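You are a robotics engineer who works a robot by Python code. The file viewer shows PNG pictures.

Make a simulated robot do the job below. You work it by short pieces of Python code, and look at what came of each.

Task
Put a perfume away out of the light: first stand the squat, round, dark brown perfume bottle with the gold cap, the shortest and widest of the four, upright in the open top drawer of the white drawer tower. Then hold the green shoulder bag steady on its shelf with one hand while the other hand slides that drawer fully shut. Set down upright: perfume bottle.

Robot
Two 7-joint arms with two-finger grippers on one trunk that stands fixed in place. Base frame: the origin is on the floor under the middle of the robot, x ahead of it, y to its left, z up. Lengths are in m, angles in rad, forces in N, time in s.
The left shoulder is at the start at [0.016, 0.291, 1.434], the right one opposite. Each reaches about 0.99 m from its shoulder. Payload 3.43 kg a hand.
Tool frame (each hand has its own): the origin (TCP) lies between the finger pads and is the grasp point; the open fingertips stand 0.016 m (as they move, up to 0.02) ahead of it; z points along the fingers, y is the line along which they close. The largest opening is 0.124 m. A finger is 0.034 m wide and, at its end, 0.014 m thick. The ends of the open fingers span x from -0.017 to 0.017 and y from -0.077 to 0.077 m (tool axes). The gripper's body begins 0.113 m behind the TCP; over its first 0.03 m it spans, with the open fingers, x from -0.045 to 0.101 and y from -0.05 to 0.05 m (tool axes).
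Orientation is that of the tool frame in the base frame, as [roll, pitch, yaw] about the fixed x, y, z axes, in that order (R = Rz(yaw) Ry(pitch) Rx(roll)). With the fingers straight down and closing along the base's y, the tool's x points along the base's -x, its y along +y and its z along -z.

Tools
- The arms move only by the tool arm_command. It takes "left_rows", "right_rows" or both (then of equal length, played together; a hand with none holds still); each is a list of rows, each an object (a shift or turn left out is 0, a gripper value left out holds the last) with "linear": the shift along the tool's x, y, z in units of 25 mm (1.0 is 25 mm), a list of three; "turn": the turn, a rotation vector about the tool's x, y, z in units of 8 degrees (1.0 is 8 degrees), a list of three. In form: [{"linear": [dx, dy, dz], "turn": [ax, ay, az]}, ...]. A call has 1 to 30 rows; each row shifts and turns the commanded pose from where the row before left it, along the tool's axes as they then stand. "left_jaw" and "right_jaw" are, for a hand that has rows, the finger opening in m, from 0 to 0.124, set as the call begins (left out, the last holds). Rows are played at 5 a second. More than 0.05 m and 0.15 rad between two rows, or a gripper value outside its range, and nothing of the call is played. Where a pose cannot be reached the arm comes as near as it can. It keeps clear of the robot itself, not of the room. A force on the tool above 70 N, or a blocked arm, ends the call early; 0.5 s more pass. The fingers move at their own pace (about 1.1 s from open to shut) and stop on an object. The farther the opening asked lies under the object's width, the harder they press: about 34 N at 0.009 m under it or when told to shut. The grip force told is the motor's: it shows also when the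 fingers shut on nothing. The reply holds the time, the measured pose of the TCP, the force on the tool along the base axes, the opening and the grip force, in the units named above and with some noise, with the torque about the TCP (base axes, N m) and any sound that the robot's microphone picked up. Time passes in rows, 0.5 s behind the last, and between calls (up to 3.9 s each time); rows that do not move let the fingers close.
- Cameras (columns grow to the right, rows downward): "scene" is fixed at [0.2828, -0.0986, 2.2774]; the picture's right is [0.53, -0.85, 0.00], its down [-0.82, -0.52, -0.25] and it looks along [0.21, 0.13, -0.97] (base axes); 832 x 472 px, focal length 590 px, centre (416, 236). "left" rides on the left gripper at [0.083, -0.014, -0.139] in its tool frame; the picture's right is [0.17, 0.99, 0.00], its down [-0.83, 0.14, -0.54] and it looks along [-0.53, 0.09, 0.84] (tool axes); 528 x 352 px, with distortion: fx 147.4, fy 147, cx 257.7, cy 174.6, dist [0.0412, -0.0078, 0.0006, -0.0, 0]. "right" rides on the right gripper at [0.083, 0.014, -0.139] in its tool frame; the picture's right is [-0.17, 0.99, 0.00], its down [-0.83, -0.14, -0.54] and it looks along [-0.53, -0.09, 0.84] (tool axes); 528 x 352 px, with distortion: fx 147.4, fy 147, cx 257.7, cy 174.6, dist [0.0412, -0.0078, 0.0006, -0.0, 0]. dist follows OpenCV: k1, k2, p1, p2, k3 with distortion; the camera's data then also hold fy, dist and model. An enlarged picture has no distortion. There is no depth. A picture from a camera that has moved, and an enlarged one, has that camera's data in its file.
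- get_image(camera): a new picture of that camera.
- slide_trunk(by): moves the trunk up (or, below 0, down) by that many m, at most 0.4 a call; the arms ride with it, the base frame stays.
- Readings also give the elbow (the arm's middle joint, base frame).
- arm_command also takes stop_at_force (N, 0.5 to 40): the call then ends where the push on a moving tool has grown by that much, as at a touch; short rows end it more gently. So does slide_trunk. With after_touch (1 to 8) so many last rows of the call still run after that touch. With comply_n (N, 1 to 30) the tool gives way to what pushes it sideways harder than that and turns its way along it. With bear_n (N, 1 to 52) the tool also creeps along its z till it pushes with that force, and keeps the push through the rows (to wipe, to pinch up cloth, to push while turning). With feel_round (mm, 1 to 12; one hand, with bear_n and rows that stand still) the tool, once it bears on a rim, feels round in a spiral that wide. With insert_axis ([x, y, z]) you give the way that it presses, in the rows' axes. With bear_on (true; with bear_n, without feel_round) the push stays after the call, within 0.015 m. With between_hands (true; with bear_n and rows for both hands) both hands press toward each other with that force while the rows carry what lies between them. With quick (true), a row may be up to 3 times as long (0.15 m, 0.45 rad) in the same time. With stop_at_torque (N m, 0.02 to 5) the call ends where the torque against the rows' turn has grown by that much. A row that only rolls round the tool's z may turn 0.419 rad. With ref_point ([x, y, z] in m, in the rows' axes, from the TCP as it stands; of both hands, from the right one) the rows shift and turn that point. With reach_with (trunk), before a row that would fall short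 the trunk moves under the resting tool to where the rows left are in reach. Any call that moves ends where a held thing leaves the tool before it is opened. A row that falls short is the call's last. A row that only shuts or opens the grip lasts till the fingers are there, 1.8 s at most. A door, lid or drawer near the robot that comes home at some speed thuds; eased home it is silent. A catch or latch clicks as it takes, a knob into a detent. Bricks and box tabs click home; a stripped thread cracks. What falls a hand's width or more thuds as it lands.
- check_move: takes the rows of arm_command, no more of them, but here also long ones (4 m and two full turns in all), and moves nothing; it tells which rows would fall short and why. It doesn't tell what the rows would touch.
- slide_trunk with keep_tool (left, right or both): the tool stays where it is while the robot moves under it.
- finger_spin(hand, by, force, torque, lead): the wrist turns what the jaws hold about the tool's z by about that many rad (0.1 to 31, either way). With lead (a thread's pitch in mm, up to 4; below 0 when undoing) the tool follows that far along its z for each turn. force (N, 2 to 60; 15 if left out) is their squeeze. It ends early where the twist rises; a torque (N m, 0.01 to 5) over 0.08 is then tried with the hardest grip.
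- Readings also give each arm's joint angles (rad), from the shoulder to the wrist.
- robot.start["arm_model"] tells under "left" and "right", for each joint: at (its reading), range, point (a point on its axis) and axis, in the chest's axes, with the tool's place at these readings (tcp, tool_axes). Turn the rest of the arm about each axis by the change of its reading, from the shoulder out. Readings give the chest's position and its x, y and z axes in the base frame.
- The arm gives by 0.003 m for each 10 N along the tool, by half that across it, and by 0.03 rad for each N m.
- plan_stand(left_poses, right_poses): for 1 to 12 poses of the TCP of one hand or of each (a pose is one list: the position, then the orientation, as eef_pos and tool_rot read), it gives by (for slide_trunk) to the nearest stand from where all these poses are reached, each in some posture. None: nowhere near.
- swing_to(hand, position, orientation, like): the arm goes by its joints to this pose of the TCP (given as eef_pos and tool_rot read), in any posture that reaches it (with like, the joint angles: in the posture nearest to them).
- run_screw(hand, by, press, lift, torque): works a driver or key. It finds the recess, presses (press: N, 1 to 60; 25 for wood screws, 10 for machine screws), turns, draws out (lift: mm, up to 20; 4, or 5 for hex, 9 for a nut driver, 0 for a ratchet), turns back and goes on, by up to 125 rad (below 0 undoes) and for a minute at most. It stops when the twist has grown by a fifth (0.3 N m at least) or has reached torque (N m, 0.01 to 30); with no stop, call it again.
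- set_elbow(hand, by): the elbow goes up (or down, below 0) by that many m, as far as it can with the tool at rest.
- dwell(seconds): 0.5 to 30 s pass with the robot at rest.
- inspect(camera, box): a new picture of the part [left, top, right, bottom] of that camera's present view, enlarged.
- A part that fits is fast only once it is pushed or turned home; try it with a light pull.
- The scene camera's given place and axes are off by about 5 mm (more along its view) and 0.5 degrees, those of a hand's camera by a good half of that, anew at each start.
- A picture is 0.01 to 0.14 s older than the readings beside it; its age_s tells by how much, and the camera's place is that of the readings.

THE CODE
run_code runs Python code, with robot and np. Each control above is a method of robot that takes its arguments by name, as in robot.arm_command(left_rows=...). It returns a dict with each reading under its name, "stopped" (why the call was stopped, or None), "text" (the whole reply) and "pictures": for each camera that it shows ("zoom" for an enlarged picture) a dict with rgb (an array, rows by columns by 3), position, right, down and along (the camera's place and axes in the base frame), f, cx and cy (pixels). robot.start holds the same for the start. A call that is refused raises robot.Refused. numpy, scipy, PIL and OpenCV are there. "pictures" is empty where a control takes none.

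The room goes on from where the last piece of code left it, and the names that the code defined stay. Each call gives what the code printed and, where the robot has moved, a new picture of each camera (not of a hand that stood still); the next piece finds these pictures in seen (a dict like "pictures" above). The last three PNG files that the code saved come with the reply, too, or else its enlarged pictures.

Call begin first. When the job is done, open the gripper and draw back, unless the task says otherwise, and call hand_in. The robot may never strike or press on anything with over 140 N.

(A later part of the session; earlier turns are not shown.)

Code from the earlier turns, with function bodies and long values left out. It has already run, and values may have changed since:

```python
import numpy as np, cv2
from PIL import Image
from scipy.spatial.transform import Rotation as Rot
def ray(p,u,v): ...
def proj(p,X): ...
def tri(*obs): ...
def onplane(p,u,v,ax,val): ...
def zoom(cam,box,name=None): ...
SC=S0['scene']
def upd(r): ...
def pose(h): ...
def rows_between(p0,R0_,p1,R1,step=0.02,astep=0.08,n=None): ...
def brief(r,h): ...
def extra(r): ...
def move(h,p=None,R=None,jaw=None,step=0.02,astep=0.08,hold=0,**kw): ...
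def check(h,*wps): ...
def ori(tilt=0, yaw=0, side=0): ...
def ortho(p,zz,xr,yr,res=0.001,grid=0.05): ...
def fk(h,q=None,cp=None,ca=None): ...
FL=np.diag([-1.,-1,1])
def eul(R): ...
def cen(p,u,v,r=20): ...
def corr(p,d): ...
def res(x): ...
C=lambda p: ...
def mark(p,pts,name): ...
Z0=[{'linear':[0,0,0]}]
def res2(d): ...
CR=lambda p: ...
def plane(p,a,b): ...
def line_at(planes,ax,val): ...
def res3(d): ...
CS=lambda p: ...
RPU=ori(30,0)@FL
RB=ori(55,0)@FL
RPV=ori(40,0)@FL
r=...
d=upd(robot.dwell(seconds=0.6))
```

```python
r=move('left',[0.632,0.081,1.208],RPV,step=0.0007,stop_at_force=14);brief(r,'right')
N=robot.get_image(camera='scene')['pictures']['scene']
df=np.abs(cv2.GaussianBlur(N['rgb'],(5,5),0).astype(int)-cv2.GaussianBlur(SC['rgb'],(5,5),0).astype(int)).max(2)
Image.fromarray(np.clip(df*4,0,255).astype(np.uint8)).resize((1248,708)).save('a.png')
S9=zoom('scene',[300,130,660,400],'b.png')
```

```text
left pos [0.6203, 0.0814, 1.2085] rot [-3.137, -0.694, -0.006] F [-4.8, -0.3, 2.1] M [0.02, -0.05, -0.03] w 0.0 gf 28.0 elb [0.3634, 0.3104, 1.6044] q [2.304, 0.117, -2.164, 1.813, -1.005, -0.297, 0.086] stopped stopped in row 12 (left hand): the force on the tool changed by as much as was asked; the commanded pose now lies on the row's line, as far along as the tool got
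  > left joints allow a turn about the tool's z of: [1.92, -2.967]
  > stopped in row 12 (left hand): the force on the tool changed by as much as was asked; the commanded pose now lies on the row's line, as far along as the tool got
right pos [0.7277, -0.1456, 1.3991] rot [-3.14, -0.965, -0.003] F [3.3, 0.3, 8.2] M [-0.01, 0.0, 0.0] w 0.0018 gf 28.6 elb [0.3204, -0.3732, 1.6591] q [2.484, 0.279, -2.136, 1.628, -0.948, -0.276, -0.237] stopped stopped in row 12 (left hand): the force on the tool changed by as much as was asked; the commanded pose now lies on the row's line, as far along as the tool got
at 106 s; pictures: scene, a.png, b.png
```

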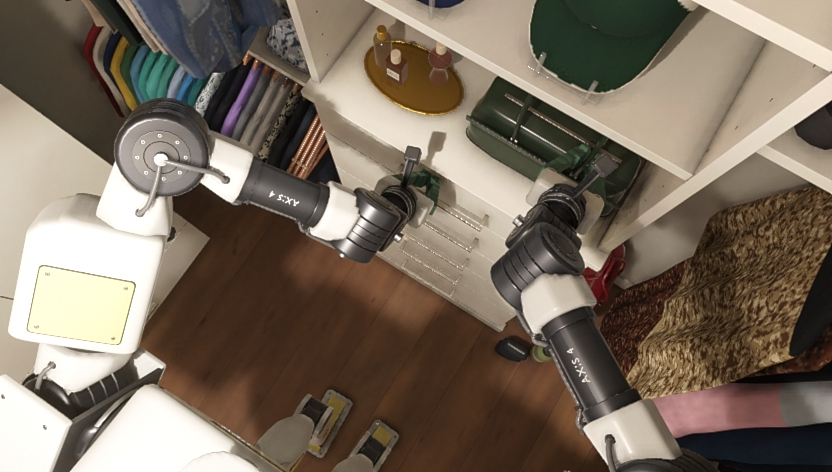

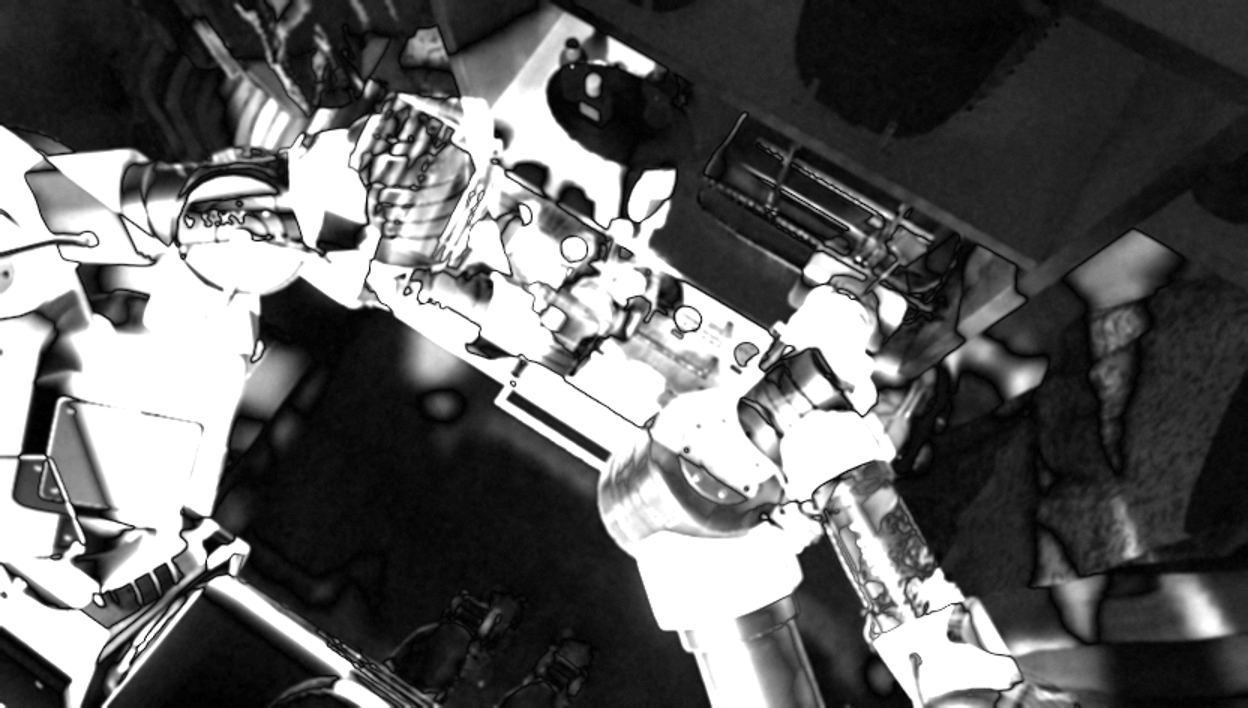

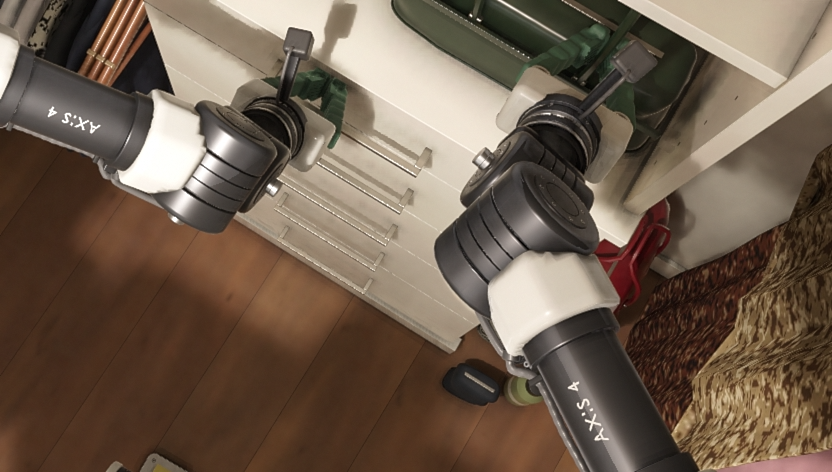

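```python
r=move('left',[0.58,0.08,1.222],RPV,step=0.008);brief(r,'right')
V19=zoom('left',[170,100,370,233],'a.png')
RZ=Rot.from_euler('z',-90,degrees=True).as_matrix()
RH=ori(62,0)@FL@RZ;print(RH.round(2))
check('left',([0.54,0.08,1.21],RPV@RZ),([0.565,0.08,1.18],RH),([0.607,0.08,1.16],RH),([0.45,0.08,1.16],RH))
```

```text
left pos [0.5828, 0.0799, 1.2199] rot [3.133, -0.703, 0.011] F [0.6, 0.8, -0.4] M [-0.01, 0.02, 0.02] w 0.0 gf 22.6 elb [0.3553, 0.3098, 1.6226] q [2.351, 0.12, -2.122, 1.951, -1.077, -0.318, 0.223] stopped None
  > left joints allow a turn about the tool's z of: [2.269, -2.793]
right pos [0.7283, -0.1456, 1.399] rot [3.141, -0.963, -0.001] F [1.0, -0.1, 6.2] M [-0.01, 0.01, -0.02] w 0.0011 gf 28.9 elb [0.3204, -0.3732, 1.6591] q [2.485, 0.279, -2.135, 1.628, -0.949, -0.272, -0.237] stopped None
[[ 0.    0.47  0.88]
 [ 1.   -0.    0.  ]
 [ 0.    0.88 -0.47]]
left hand would fall short: row 14, 23, 24, 25, 26, 27, 28 (row 14: the arm would meet the robot's body; short by 0.003 m and 0.035 rad; no clear posture reaches the last pose from here; it does with the tool turned by [-0.087, -0.192, -0.157] rad about the base axes; with reach_with the robot looks for a place from which the rows are in reach)
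at 108 s; pictures: scene, left, a.png
```

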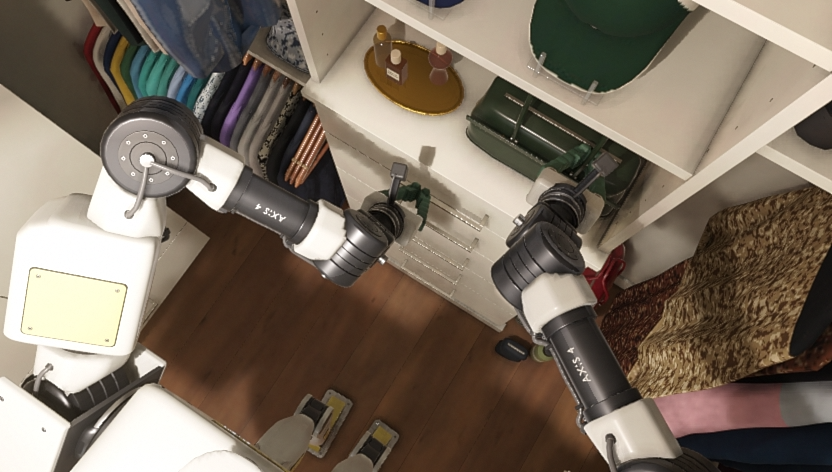

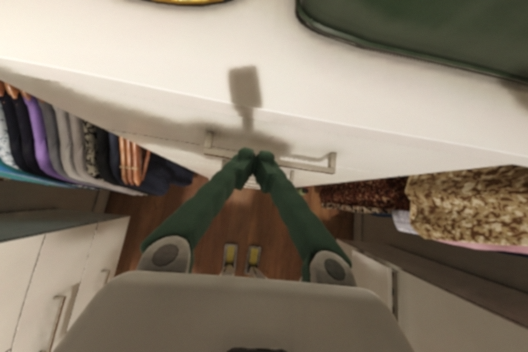

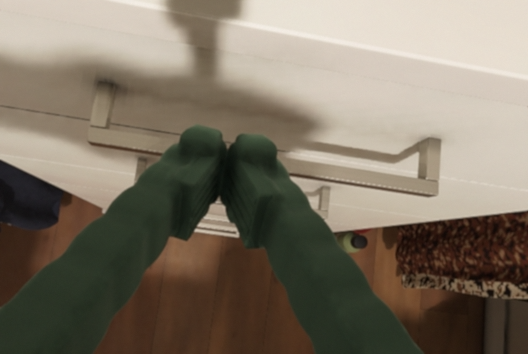

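```python
for t,y,xe in [(50,0.08,0.46),(45,0.08,0.45),(45,0.11,0.45),(40,0.08,0.45),(45,0.04,0.45)]:
    RH=ori(t,0)@FL@RZ;print(t,y,xe,end=' ')
    check('left',([0.56,y,1.21],RPV@RZ),([0.575,y,1.19],RH),([0.607,y,1.16],RH),([xe,y,1.16],RH))
Q7=zoom('right',[190,100,325,190],'a.png')
print('L corner top',onplane(C(V19),89,126,1,0.1533),'bottom',onplane(C(V19),88,143,1,0.1533),'root',onplane(C(V19),98,83,1,0.1533))
print('R corner top',onplane(C(V19),438,181,1,-0.052),'bottom',onplane(C(V19),437,195,1,-0.052),'root',onplane(C(V19),441,139,1,-0.052))
print(tri((C(V19),438,181),(CS(S9),417,168)),tri((C(V19),441,139),(CS(S9),430,149)))
```

```text
50 0.08 0.46 left hand would fall short: row 27, 28 (row 27: the arm would meet the robot's body; short by 0.02 m and 0.0 rad; no clear posture reaches the last pose from here; it does with the tool turned by [0.0, 0.262, 0.0] rad about the base axes; with reach_with the robot looks for a place from which the rows are in reach)
45 0.08 0.45 left hand would fall short: row 28 (row 28: the arm would meet the robot's body; short by 0.023 m and 0.0 rad; the last pose is in reach with the trunk moved by -0.15 m; with reach_with the robot looks for a place from which the rows are in reach)
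45 0.11 0.45 left hand would fall short: row 28 (row 28: the arm would meet the robot's body; short by 0.009 m and 0.0 rad; another posture of the arm reaches the last pose; with reach_with the robot looks for a place from which the rows are in reach)
40 0.08 0.45 every row is in reach
45 0.04 0.45 left hand would fall short: row 26, 27, 28 (row 26: the arm would meet the robot's body; short by 0.007 m and 0.0 rad; no clear posture reaches the last pose from here; it does with the tool turned by [0.0, 0.262, 0.0] rad about the base axes; with reach_with the robot looks for a place from which the rows are in reach)
L corner top [0.6107 0.1533 1.1689] bottom [0.6023 0.1533 1.1649] root [0.6362 0.1533 1.1668]
R corner top [ 0.6117 -0.052   1.1633] bottom [ 0.6031 -0.052   1.1631] root [ 0.6379 -0.052   1.164 ]
(array([ 0.6097, -0.0484,  1.1686]), [0.0006, 0.0006]) (array([ 0.6364, -0.0496,  1.1677]), [0.0001, 0.0001])
at 108 s; pictures: scene, a.png
```

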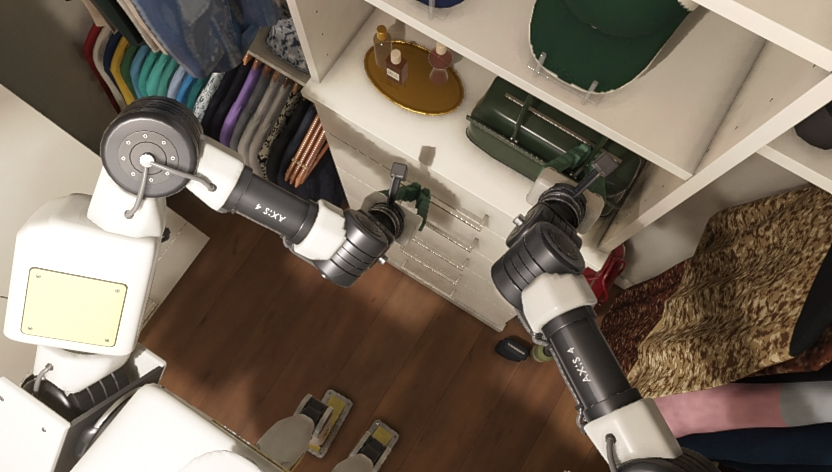

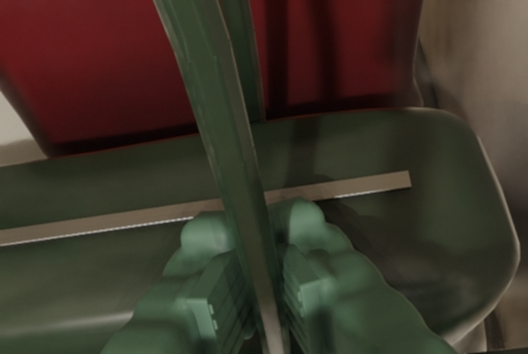

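```python
RH=ori(42,0)@FL@RZ;zh=RH[:,2]
HB=np.array([0.607,0.10,1.1635])
check('left',([0.565,0.10,1.21],RH),(HB,RH),([0.45,0.10,1.165],RH))
r=move('left',[0.565,0.10,1.215],RH,jaw=0.022,astep=0.1);brief(r,'right')
r=move('left',HB-0.04*zh,RH,step=0.005,stop_at_force=4);brief(r,'right')
V20=zoom('left',[190,105,325,195])
mark(C(V20),[HB+[0,dy,0] for dy in (-0.1,-0.05,0,0.03)],'a.png')
S10=zoom('scene',[380,150,500,250],'b.png')
```

```text
every row is in reach
left pos [0.5647, 0.1003, 1.2143] rot [2.406, 0.002, 1.569] F [-0.2, -0.8, -0.4] M [-0.01, 0.01, -0.02] w 0.022 gf 0.0 elb [0.3695, 0.3429, 1.5886] q [2.248, 0.213, -1.995, 2.049, -1.253, -0.445, 1.82] stopped None
  > left joints allow a turn about the tool's z of: [4.712, -1.222]
right pos [0.7285, -0.1473, 1.3997] rot [3.141, -0.963, -0.001] F [2.3, 0.6, 5.6] M [-0.05, 0.06, -0.03] w 0.0001 gf 27.9 elb [0.3163, -0.3717, 1.6608] q [2.487, 0.281, -2.135, 1.63, -0.951, -0.272, -0.239] stopped None
left pos [0.5805, 0.1002, 1.193] rot [2.409, -0.001, 1.571] F [0.2, 0.3, -0.6] M [-0.03, 0.03, 0.01] w 0.022 gf 0.1 elb [0.3767, 0.3415, 1.5701] q [2.196, 0.211, -2.018, 1.991, -1.218, -0.483, 1.763] stopped None
  > left joints allow a turn about the tool's z of: [3.84, -1.222]
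right pos [0.7286, -0.1474, 1.3997] rot [3.141, -0.963, -0.001] F [2.2, 0.7, 6.0] M [0.0, 0.02, 0.0] w 0.0001 gf 27.7 elb [0.3175, -0.3688, 1.6573] q [2.487, 0.281, -2.133, 1.628, -0.951, -0.272, -0.239] stopped None
at 113 s; pictures: scene, left, a.png, b.png
```

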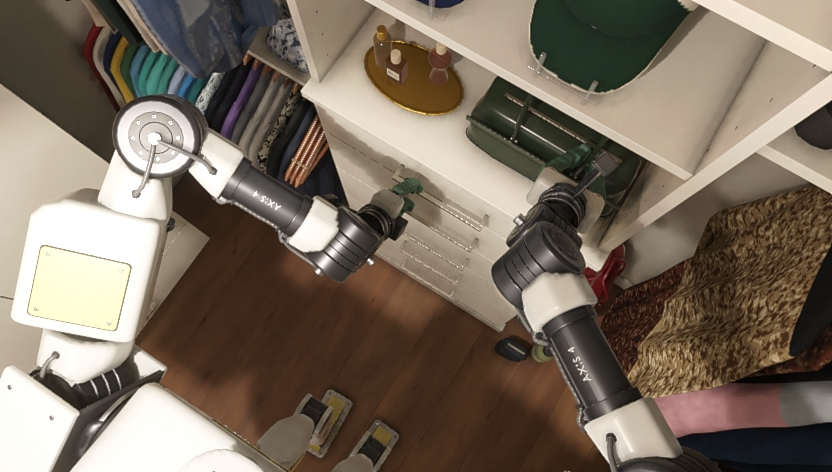

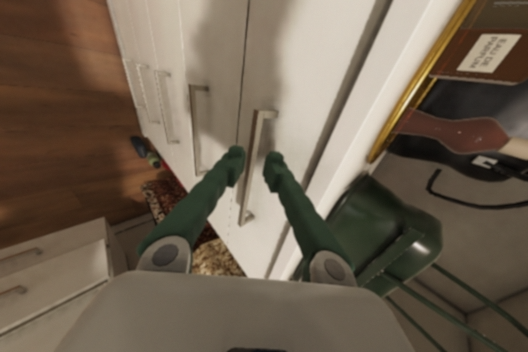

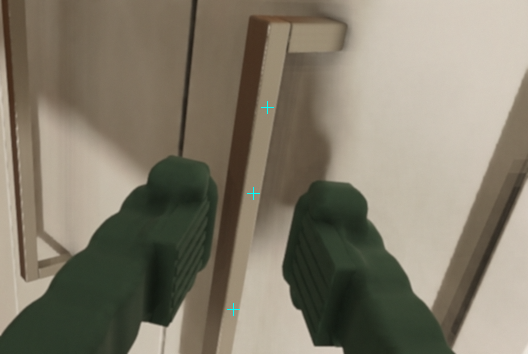

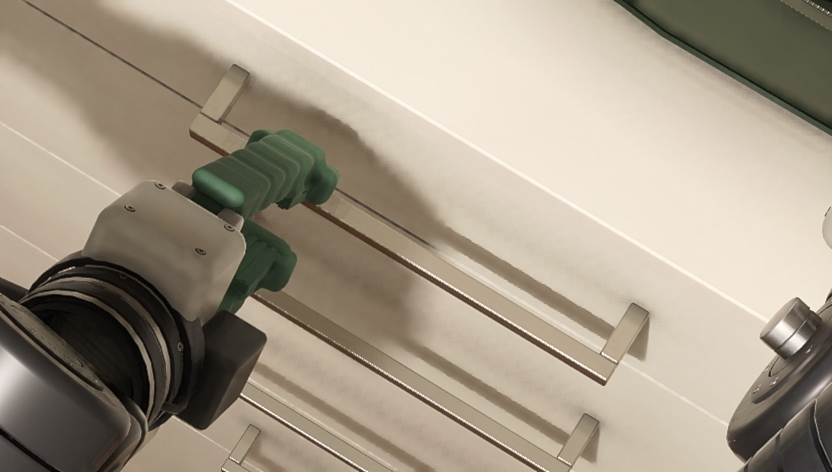

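```python
HB=HB-0.0015*RH[:,1]
r=move('left',HB-0.004*zh,RH,step=0.003,stop_at_force=4)
V21=zoom('left',[190,105,325,195],'a.png')
r=upd(robot.arm_command(left_rows=Z0*4,left_jaw=0.002));brief(r,'left');brief(r,'right');extra(r)
V22=zoom('left',[190,105,325,195],'b.png')
Q8=zoom('right',[190,100,325,190],'c.png')
```

```text
left pos [0.6031, 0.0996, 1.1656] rot [2.412, -0.008, 1.573] F [0.7, 0.3, -0.3] M [-0.04, 0.03, 0.01] w 0.022 gf 0.1 elb [0.39, 0.3397, 1.5492] q [2.152, 0.201, -2.058, 1.904, -1.152, -0.51, 1.679] stopped None
  > left joints allow a turn about the tool's z of: [4.887, -1.396]
left pos [0.6024, 0.0993, 1.1638] rot [2.414, -0.005, 1.57] F [-3.8, -0.4, -0.2] M [-0.05, 0.04, 0.06] w 0.0134 gf 33.6 elb [0.39, 0.3397, 1.5492] q [2.15, 0.201, -2.058, 1.906, -1.152, -0.51, 1.681] stopped None
right pos [0.7284, -0.1474, 1.3997] rot [3.141, -0.963, -0.001] F [3.1, 0.0, 5.8] M [0.01, 0.01, -0.01] w 0.0001 gf 29.0 elb [0.3166, -0.3729, 1.6609] q [2.498, 0.283, -2.128, 1.634, -0.958, -0.272, -0.237] stopped None
  > left joints allow a turn about the tool's z of: [4.887, -1.396]
at 117 s; pictures: scene, left, a.png, b.png, c.png
```

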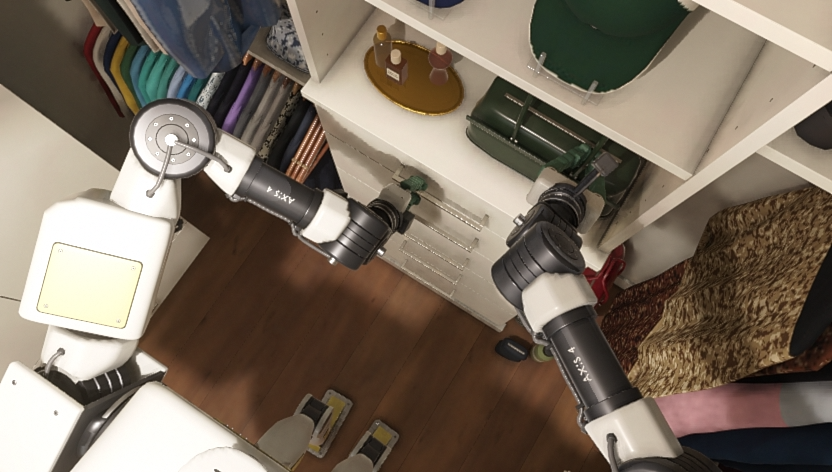

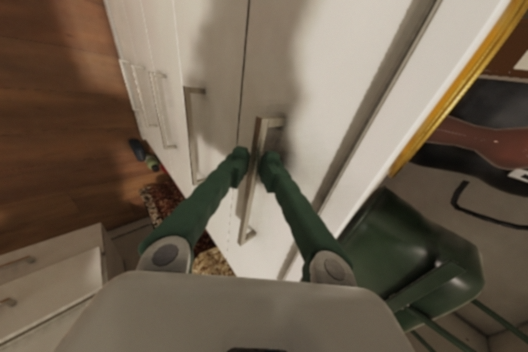

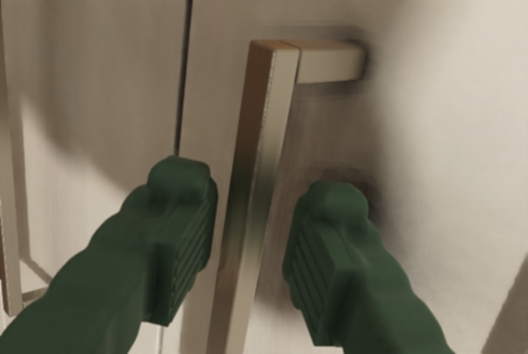

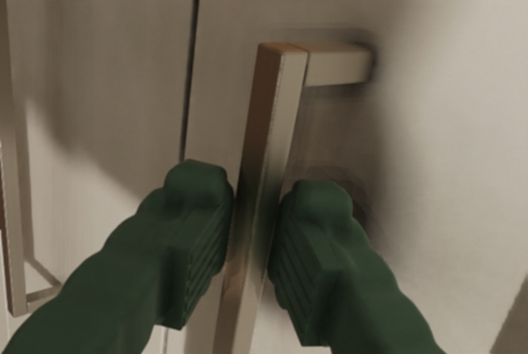

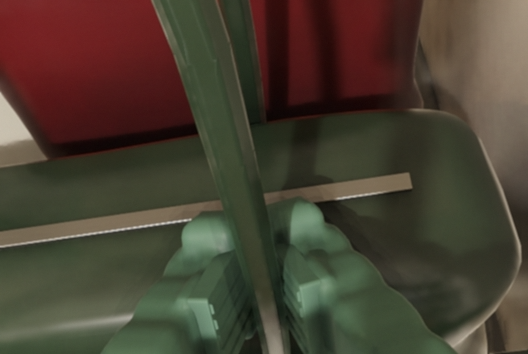

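```python
def slide(dx,step,saf,hold=0):
    p,R=pose('left');n=int(np.ceil(abs(dx)/step))
    rows=[{'linear':(RH.T@np.array([dx/n,0,0])/0.025).tolist()}]*n+Z0*hold
    r=upd(robot.arm_command(left_rows=rows,stop_at_force=saf))
    print('L',r['left_eef_pos'],r['left_ft_force'],r['left_grip_width'],'| R',r['right_eef_pos'],r['right_ft_force'],r['stopped']);
    for l in r['text'].splitlines():
        if 'heard' in l: print(l)
    return r
for dx,st in [(-0.008,0.001),(-0.012,0.0015),(-0.02,0.002),(-0.06,0.003),(-0.055,0.003)]:
    r=slide(dx,st,25,2)
    if r['stopped'] or r['left_grip_width']<0.008 or abs(r['left_ft_force'][2])>15: break
S11=zoom('scene',[340,120,480,230],'a.png')
```

```text
L [0.5983, 0.1001, 1.1659] [4.7, 0.0, 0.3] 0.0134 | R [0.7286, -0.1474, 1.3997] [1.6, 0.1, 5.7] None
L [0.5863, 0.1002, 1.1645] [3.8, -0.4, -0.1] 0.0134 | R [0.7286, -0.1474, 1.3997] [1.0, 0.5, 5.5] None
L [0.566, 0.1005, 1.1639] [3.0, -0.9, -0.5] 0.0134 | R [0.7286, -0.1474, 1.3997] [0.8, 0.3, 5.2] None
L [0.506, 0.1005, 1.1648] [3.8, 2.2, -0.6] 0.0134 | R [0.7286, -0.1474, 1.3997] [-1.4, -0.1, 5.6] None
L [0.4503, 0.1006, 1.1653] [2.2, 1.5, 0.4] 0.0134 | R [0.7287, -0.1474, 1.3997] [1.4, 0.4, 4.6] None
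at 134 s; pictures: scene, left, a.png
```

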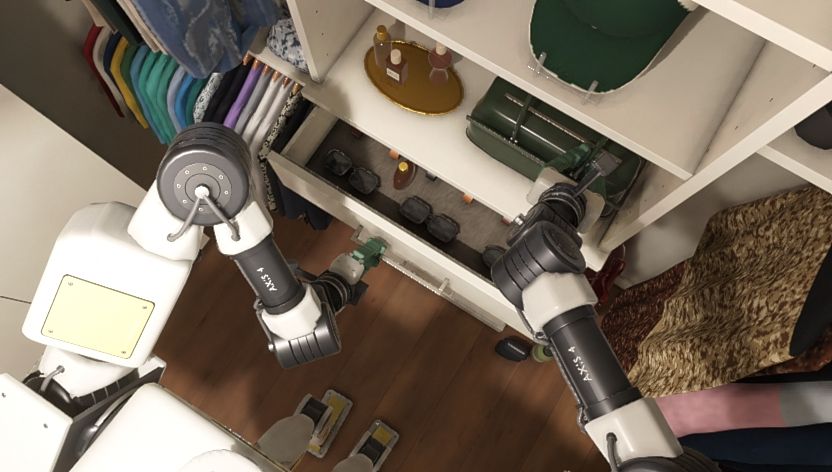

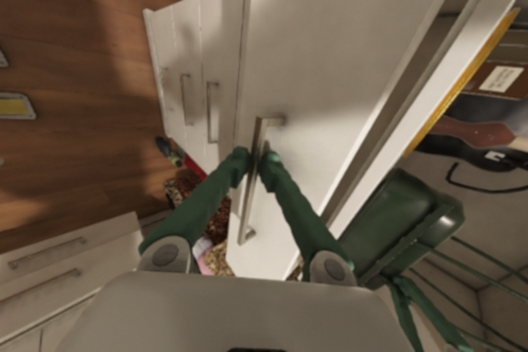

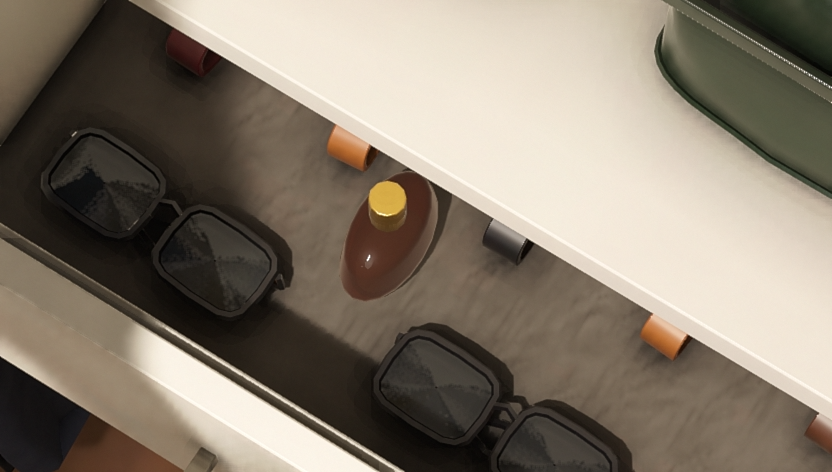

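```python
for dx,st in [(0.07,0.003),(0.055,0.0025),(0.016,0.001)]:
    r=slide(dx,st,15,1)
    if r['stopped']: break
k=0
while not r['stopped'] and k<4:
    r=slide(0.008,0.0004,8,0);k+=1
    if r['left_ft_force'][0]<-11: break
d=upd(robot.dwell(seconds=1));brief(d,'left');brief(d,'right');extra(d)
S12=zoom('scene',[380,150,500,250],'a.png')
```

```text
L [0.5191, 0.1006, 1.1646] [-3.8, 1.7, -0.4] 0.0134 | R [0.7285, -0.1474, 1.3997] [1.7, -0.7, 6.5] None
L [0.5763, 0.1002, 1.1656] [-2.4, 1.2, -0.5] 0.0134 | R [0.7285, -0.1473, 1.3997] [1.1, 0.0, 6.5] None
L [0.5918, 0.1015, 1.1656] [-3.0, 1.1, -0.3] 0.0134 | R [0.7284, -0.1473, 1.3997] [1.9, -0.3, 6.6] None
L [0.6005, 0.1012, 1.1645] [-3.2, 0.9, 0.2] 0.0134 | R [0.7284, -0.1473, 1.3997] [2.0, 0.0, 5.9] None
L [0.6021, 0.1, 1.1642] [-5.2, 0.3, -0.8] 0.0134 | R [0.728, -0.1473, 1.3997] [0.6, -0.6, 5.4] stopped in row 14 (left hand): the force on the tool changed by as much as was asked; the commanded pose now lies on the row's line, as far along as the tool got
left pos [0.602, 0.1, 1.1642] rot [2.41, -0.005, 1.573] F [-2.8, 0.7, 1.1] M [0.06, 0.26, 0.05] w 0.0134 gf 34.2 elb [0.3757, 0.321, 1.5767] q [2.218, 0.145, -2.182, 1.909, -1.037, -0.471, 1.723] stopped None
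right pos [0.728, -0.1473, 1.3997] rot [-3.14, -0.963, -0.003] F [1.3, -0.4, 6.4] M [0.0, 0.01, 0.01] w 0.0001 gf 28.4 elb [0.32, -0.3697, 1.6602] q [2.478, 0.281, -2.129, 1.625, -0.953, -0.276, -0.241] stopped None
at 156 s; pictures: scene, left, a.png
```

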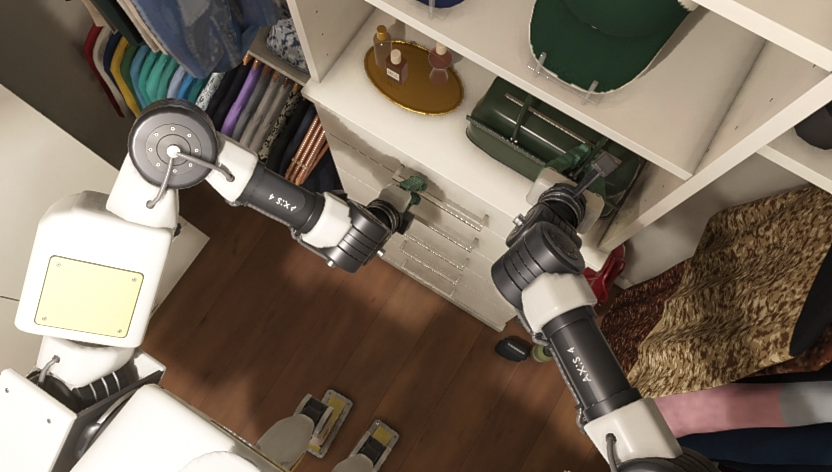

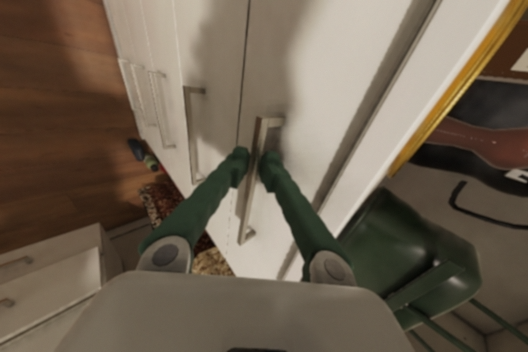

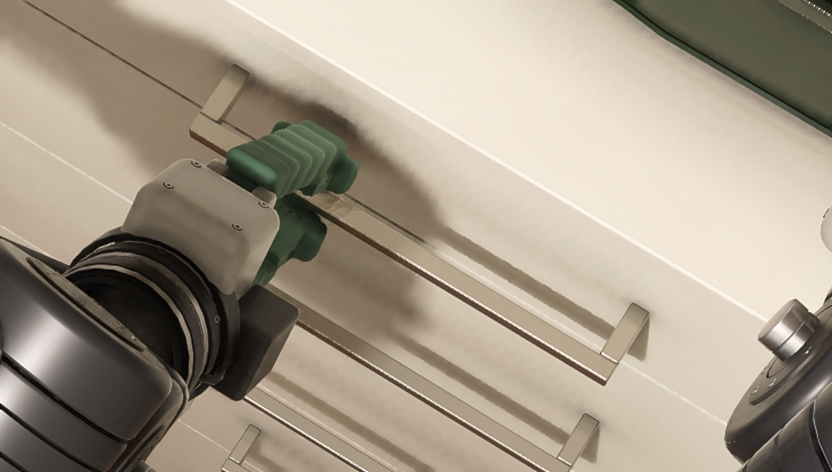

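```python
r=upd(robot.arm_command(left_rows=Z0*3,left_jaw=0.022));brief(r,'left');extra(r)
p,R=pose('left')
r=move('left',p-0.05*zh,RH,step=0.004,stop_at_force=4)
if not r['stopped']:
    r=move('left',[0.50,0.16,1.27],RH,step=0.015,jaw=0.06);brief(r,'right')
    p,R=pose('right')
    r=move('right',p+[0,0,0.0015],R,step=0.001,hold=2)
    r=upd(robot.arm_command(right_rows=Z0*4,right_jaw=0.03));brief(r,'right');extra(r)
    p,R=pose('right')
    r=move('right',p+[-0.012,0,0.018],RB,step=0.003,stop_at_force=4)
S13=zoom('scene',[380,150,500,250],'a.png')
S14=zoom('scene',[520,110,660,230],'b.png')
```

```text
left pos [0.6019, 0.0994, 1.1658] rot [2.41, -0.005, 1.573] F [0.1, 0.0, 0.1] M [0.01, 0.01, -0.01] w 0.0226 gf 0.2 elb [0.3771, 0.3177, 1.5739] q [2.217, 0.145, -2.182, 1.908, -1.035, -0.471, 1.721] stopped None
  > left joints allow a turn about the tool's z of: [4.887, -1.396]
left pos [0.5686, 0.1004, 1.2018] rot [2.41, -0.005, 1.573] F [0.1, 0.7, 0.1] M [0.01, 0.03, 0.03] w 0.0226 gf 0.1 elb [0.3617, 0.3228, 1.6089] q [2.3, 0.155, -2.121, 2.032, -1.127, -0.429, 1.836] stopped None
  > left joints allow a turn about the tool's z of: [2.967, -1.222]
left pos [0.5018, 0.1608, 1.2677] rot [2.404, 0.003, 1.565] F [-0.7, 0.0, -0.2] M [0.01, 0.01, 0.02] w 0.0607 gf 0.1 elb [0.3077, 0.3903, 1.6711] q [2.522, 0.325, -2.073, 2.351, -1.189, -0.339, 1.957] stopped None
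  > left joints allow a turn about the tool's z of: [4.887, -1.047]
right pos [0.7279, -0.1446, 1.3998] rot [-3.141, -0.96, 0.001] F [-1.1, 2.2, 5.7] M [0.02, 0.0, -0.03] w 0.0001 gf 28.2 elb [0.3215, -0.3718, 1.6576] q [2.487, 0.281, -2.128, 1.628, -0.955, -0.271, -0.241] stopped None
right pos [0.7279, -0.1447, 1.3999] rot [-3.141, -0.96, -0.001] F [1.0, 3.3, 4.1] M [-0.01, 0.01, -0.02] w 0.0001 gf 28.3 elb [0.3157, -0.3688, 1.6575] q [2.487, 0.283, -2.128, 1.63, -0.956, -0.271, -0.241] stopped None
  > right joints allow a turn about the tool's z of: [3.491, -2.967]
right pos [0.7275, -0.1433, 1.4014] rot [-3.14, -0.963, -0.001] F [0.3, 2.0, 3.3] M [-0.05, 0.01, 0.0] w 0.0294 gf 0.1 elb [0.3188, -0.3691, 1.6579] q [2.489, 0.279, -2.124, 1.628, -0.96, -0.271, -0.239] stopped None
  > right joints allow a turn about the tool's z of: [3.491, -2.967]
right pos [0.7172, -0.1468, 1.4169] rot [-3.14, -0.962, 0.0] F [-0.7, -1.0, -0.6] M [-0.03, 0.02, -0.03] w 0.0299 gf 0.0 elb [0.3089, -0.3751, 1.6679] q [2.522, 0.295, -2.107, 1.656, -0.988, -0.253, -0.229] stopped None
  > right joints allow a turn about the tool's z of: [3.491, -2.967]
at 168 s; pictures: scene, right, left, a.png, b.png
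```

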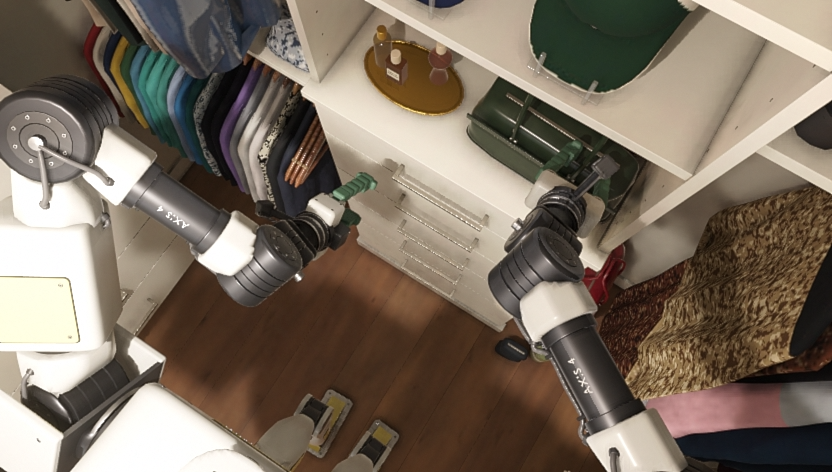

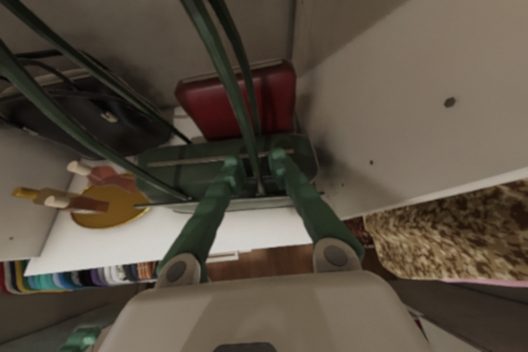

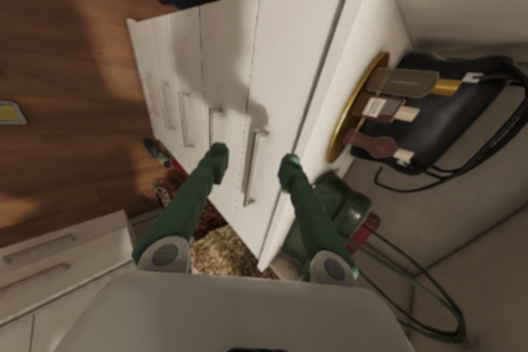

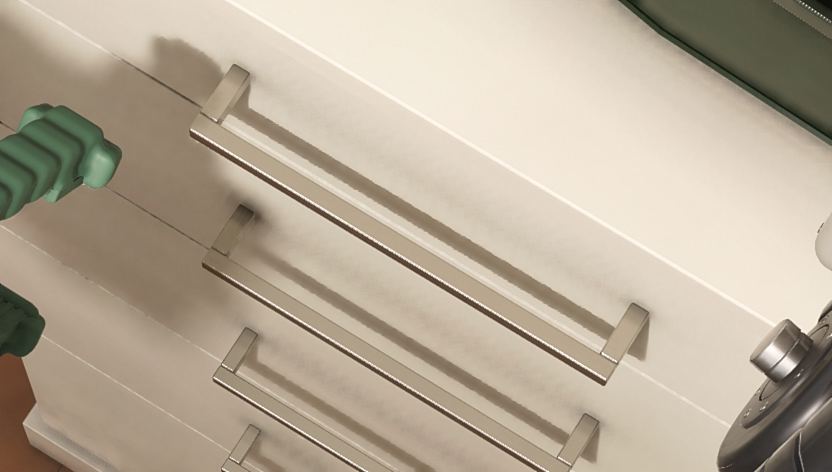

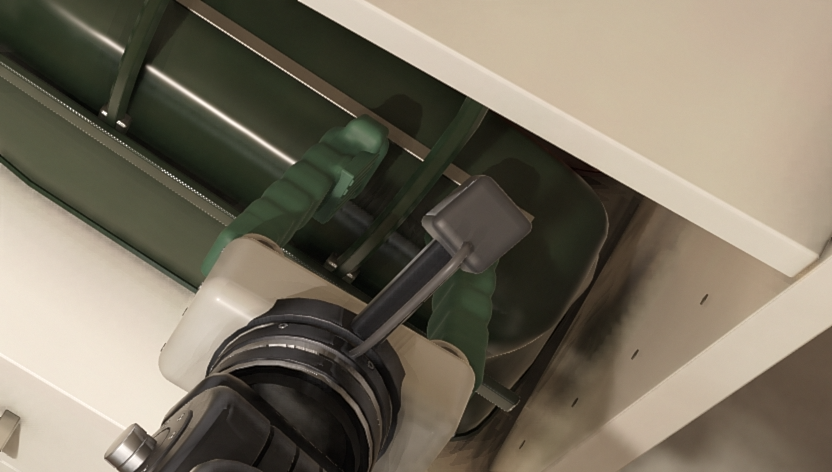

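```python
r=move('right',[0.66,-0.147,1.425],RB,step=0.005,stop_at_force=4)
r=move('right',[0.52,-0.17,1.42],RB,step=0.015)
r=upd(robot.arm_command(left_rows=Z0*5,right_rows=Z0*5,left_jaw=0.12,right_jaw=0.12));brief(r,'left');brief(r,'right');extra(r)
upd(robot.dwell(seconds=2))
SF=zoom('scene',[450,50,660,220],'a.png')
SF2=zoom('scene',[290,10,660,340],'b.png')
SF3=zoom('scene',[380,150,500,250],'c.png')
```

```text
right pos [0.6583, -0.147, 1.4242] rot [3.137, -0.954, -0.004] F [-0.4, -0.2, 0.0] M [-0.03, -0.01, -0.03] w 0.0299 gf 0.1 elb [0.2858, -0.3891, 1.6899] q [2.588, 0.325, -2.068, 1.843, -1.086, -0.264, -0.082] stopped None
  > right joints allow a turn about the tool's z of: [3.142, -3.142]
right pos [0.5192, -0.1693, 1.4207] rot [3.139, -0.96, 0.002] F [-0.3, -0.3, 0.5] M [0.0, 0.02, -0.01] w 0.0299 gf 0.1 elb [0.2274, -0.4122, 1.7313] q [2.751, 0.4, -2.011, 2.318, -1.225, -0.253, 0.291] stopped None
  > right joints allow a turn about the tool's z of: [2.618, -3.316]
left pos [0.502, 0.1608, 1.2683] rot [2.406, 0.003, 1.565] F [-0.3, 0.6, 0.6] M [0.03, 0.01, -0.01] w 0.1202 gf 0.1 elb [0.3053, 0.3841, 1.6723] q [2.482, 0.325, -2.091, 2.339, -1.176, -0.358, 1.941] stopped None
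right pos [0.5195, -0.1693, 1.4204] rot [3.138, -0.958, 0.004] F [-0.6, -0.8, 0.0] M [0.0, -0.02, 0.04] w 0.1195 gf 0.1 elb [0.2274, -0.4122, 1.7313] q [2.751, 0.4, -2.011, 2.318, -1.227, -0.251, 0.291] stopped None
  > left joints allow a turn about the tool's z of: [4.887, -1.047]
  > right joints allow a turn about the tool's z of: [2.618, -3.316]
at 178 s; pictures: scene, right, left, a.png, b.png, c.png
```

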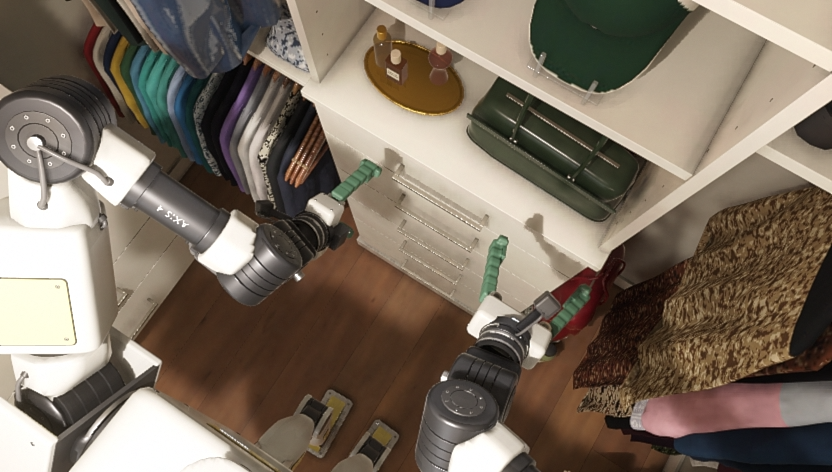

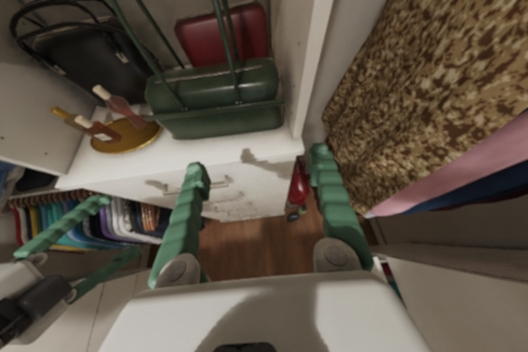

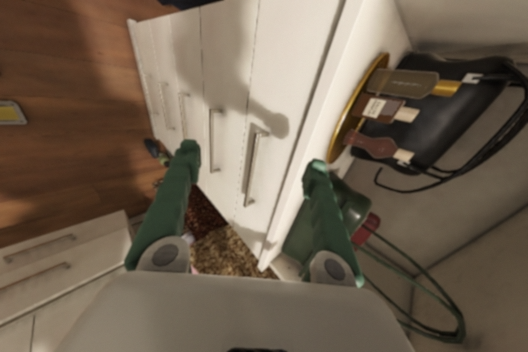

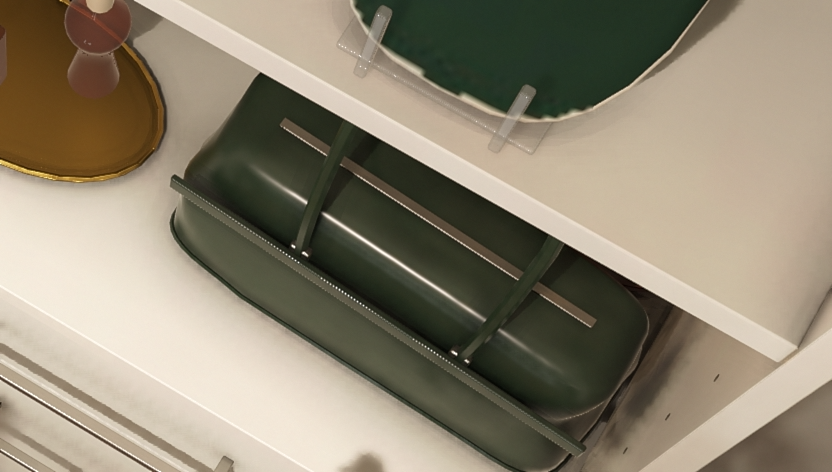

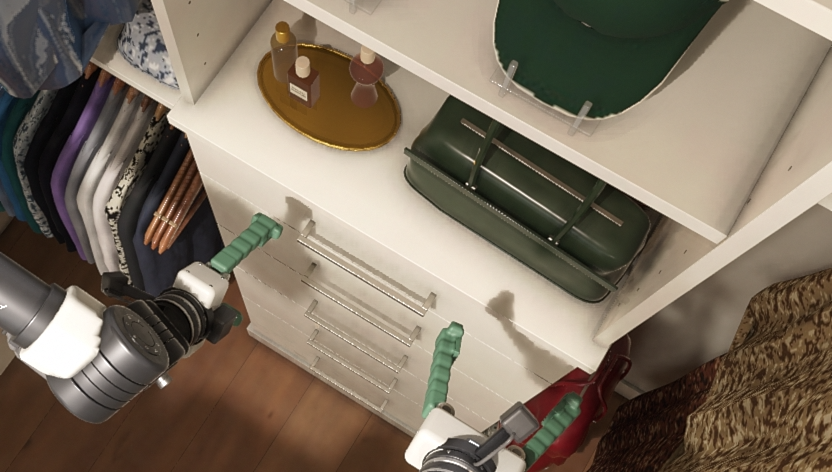

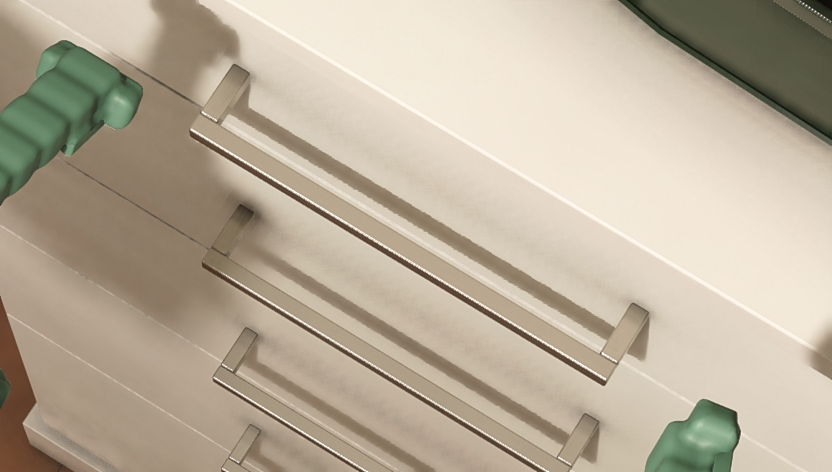

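Request:
hand_in()

```text
Handed in.
```

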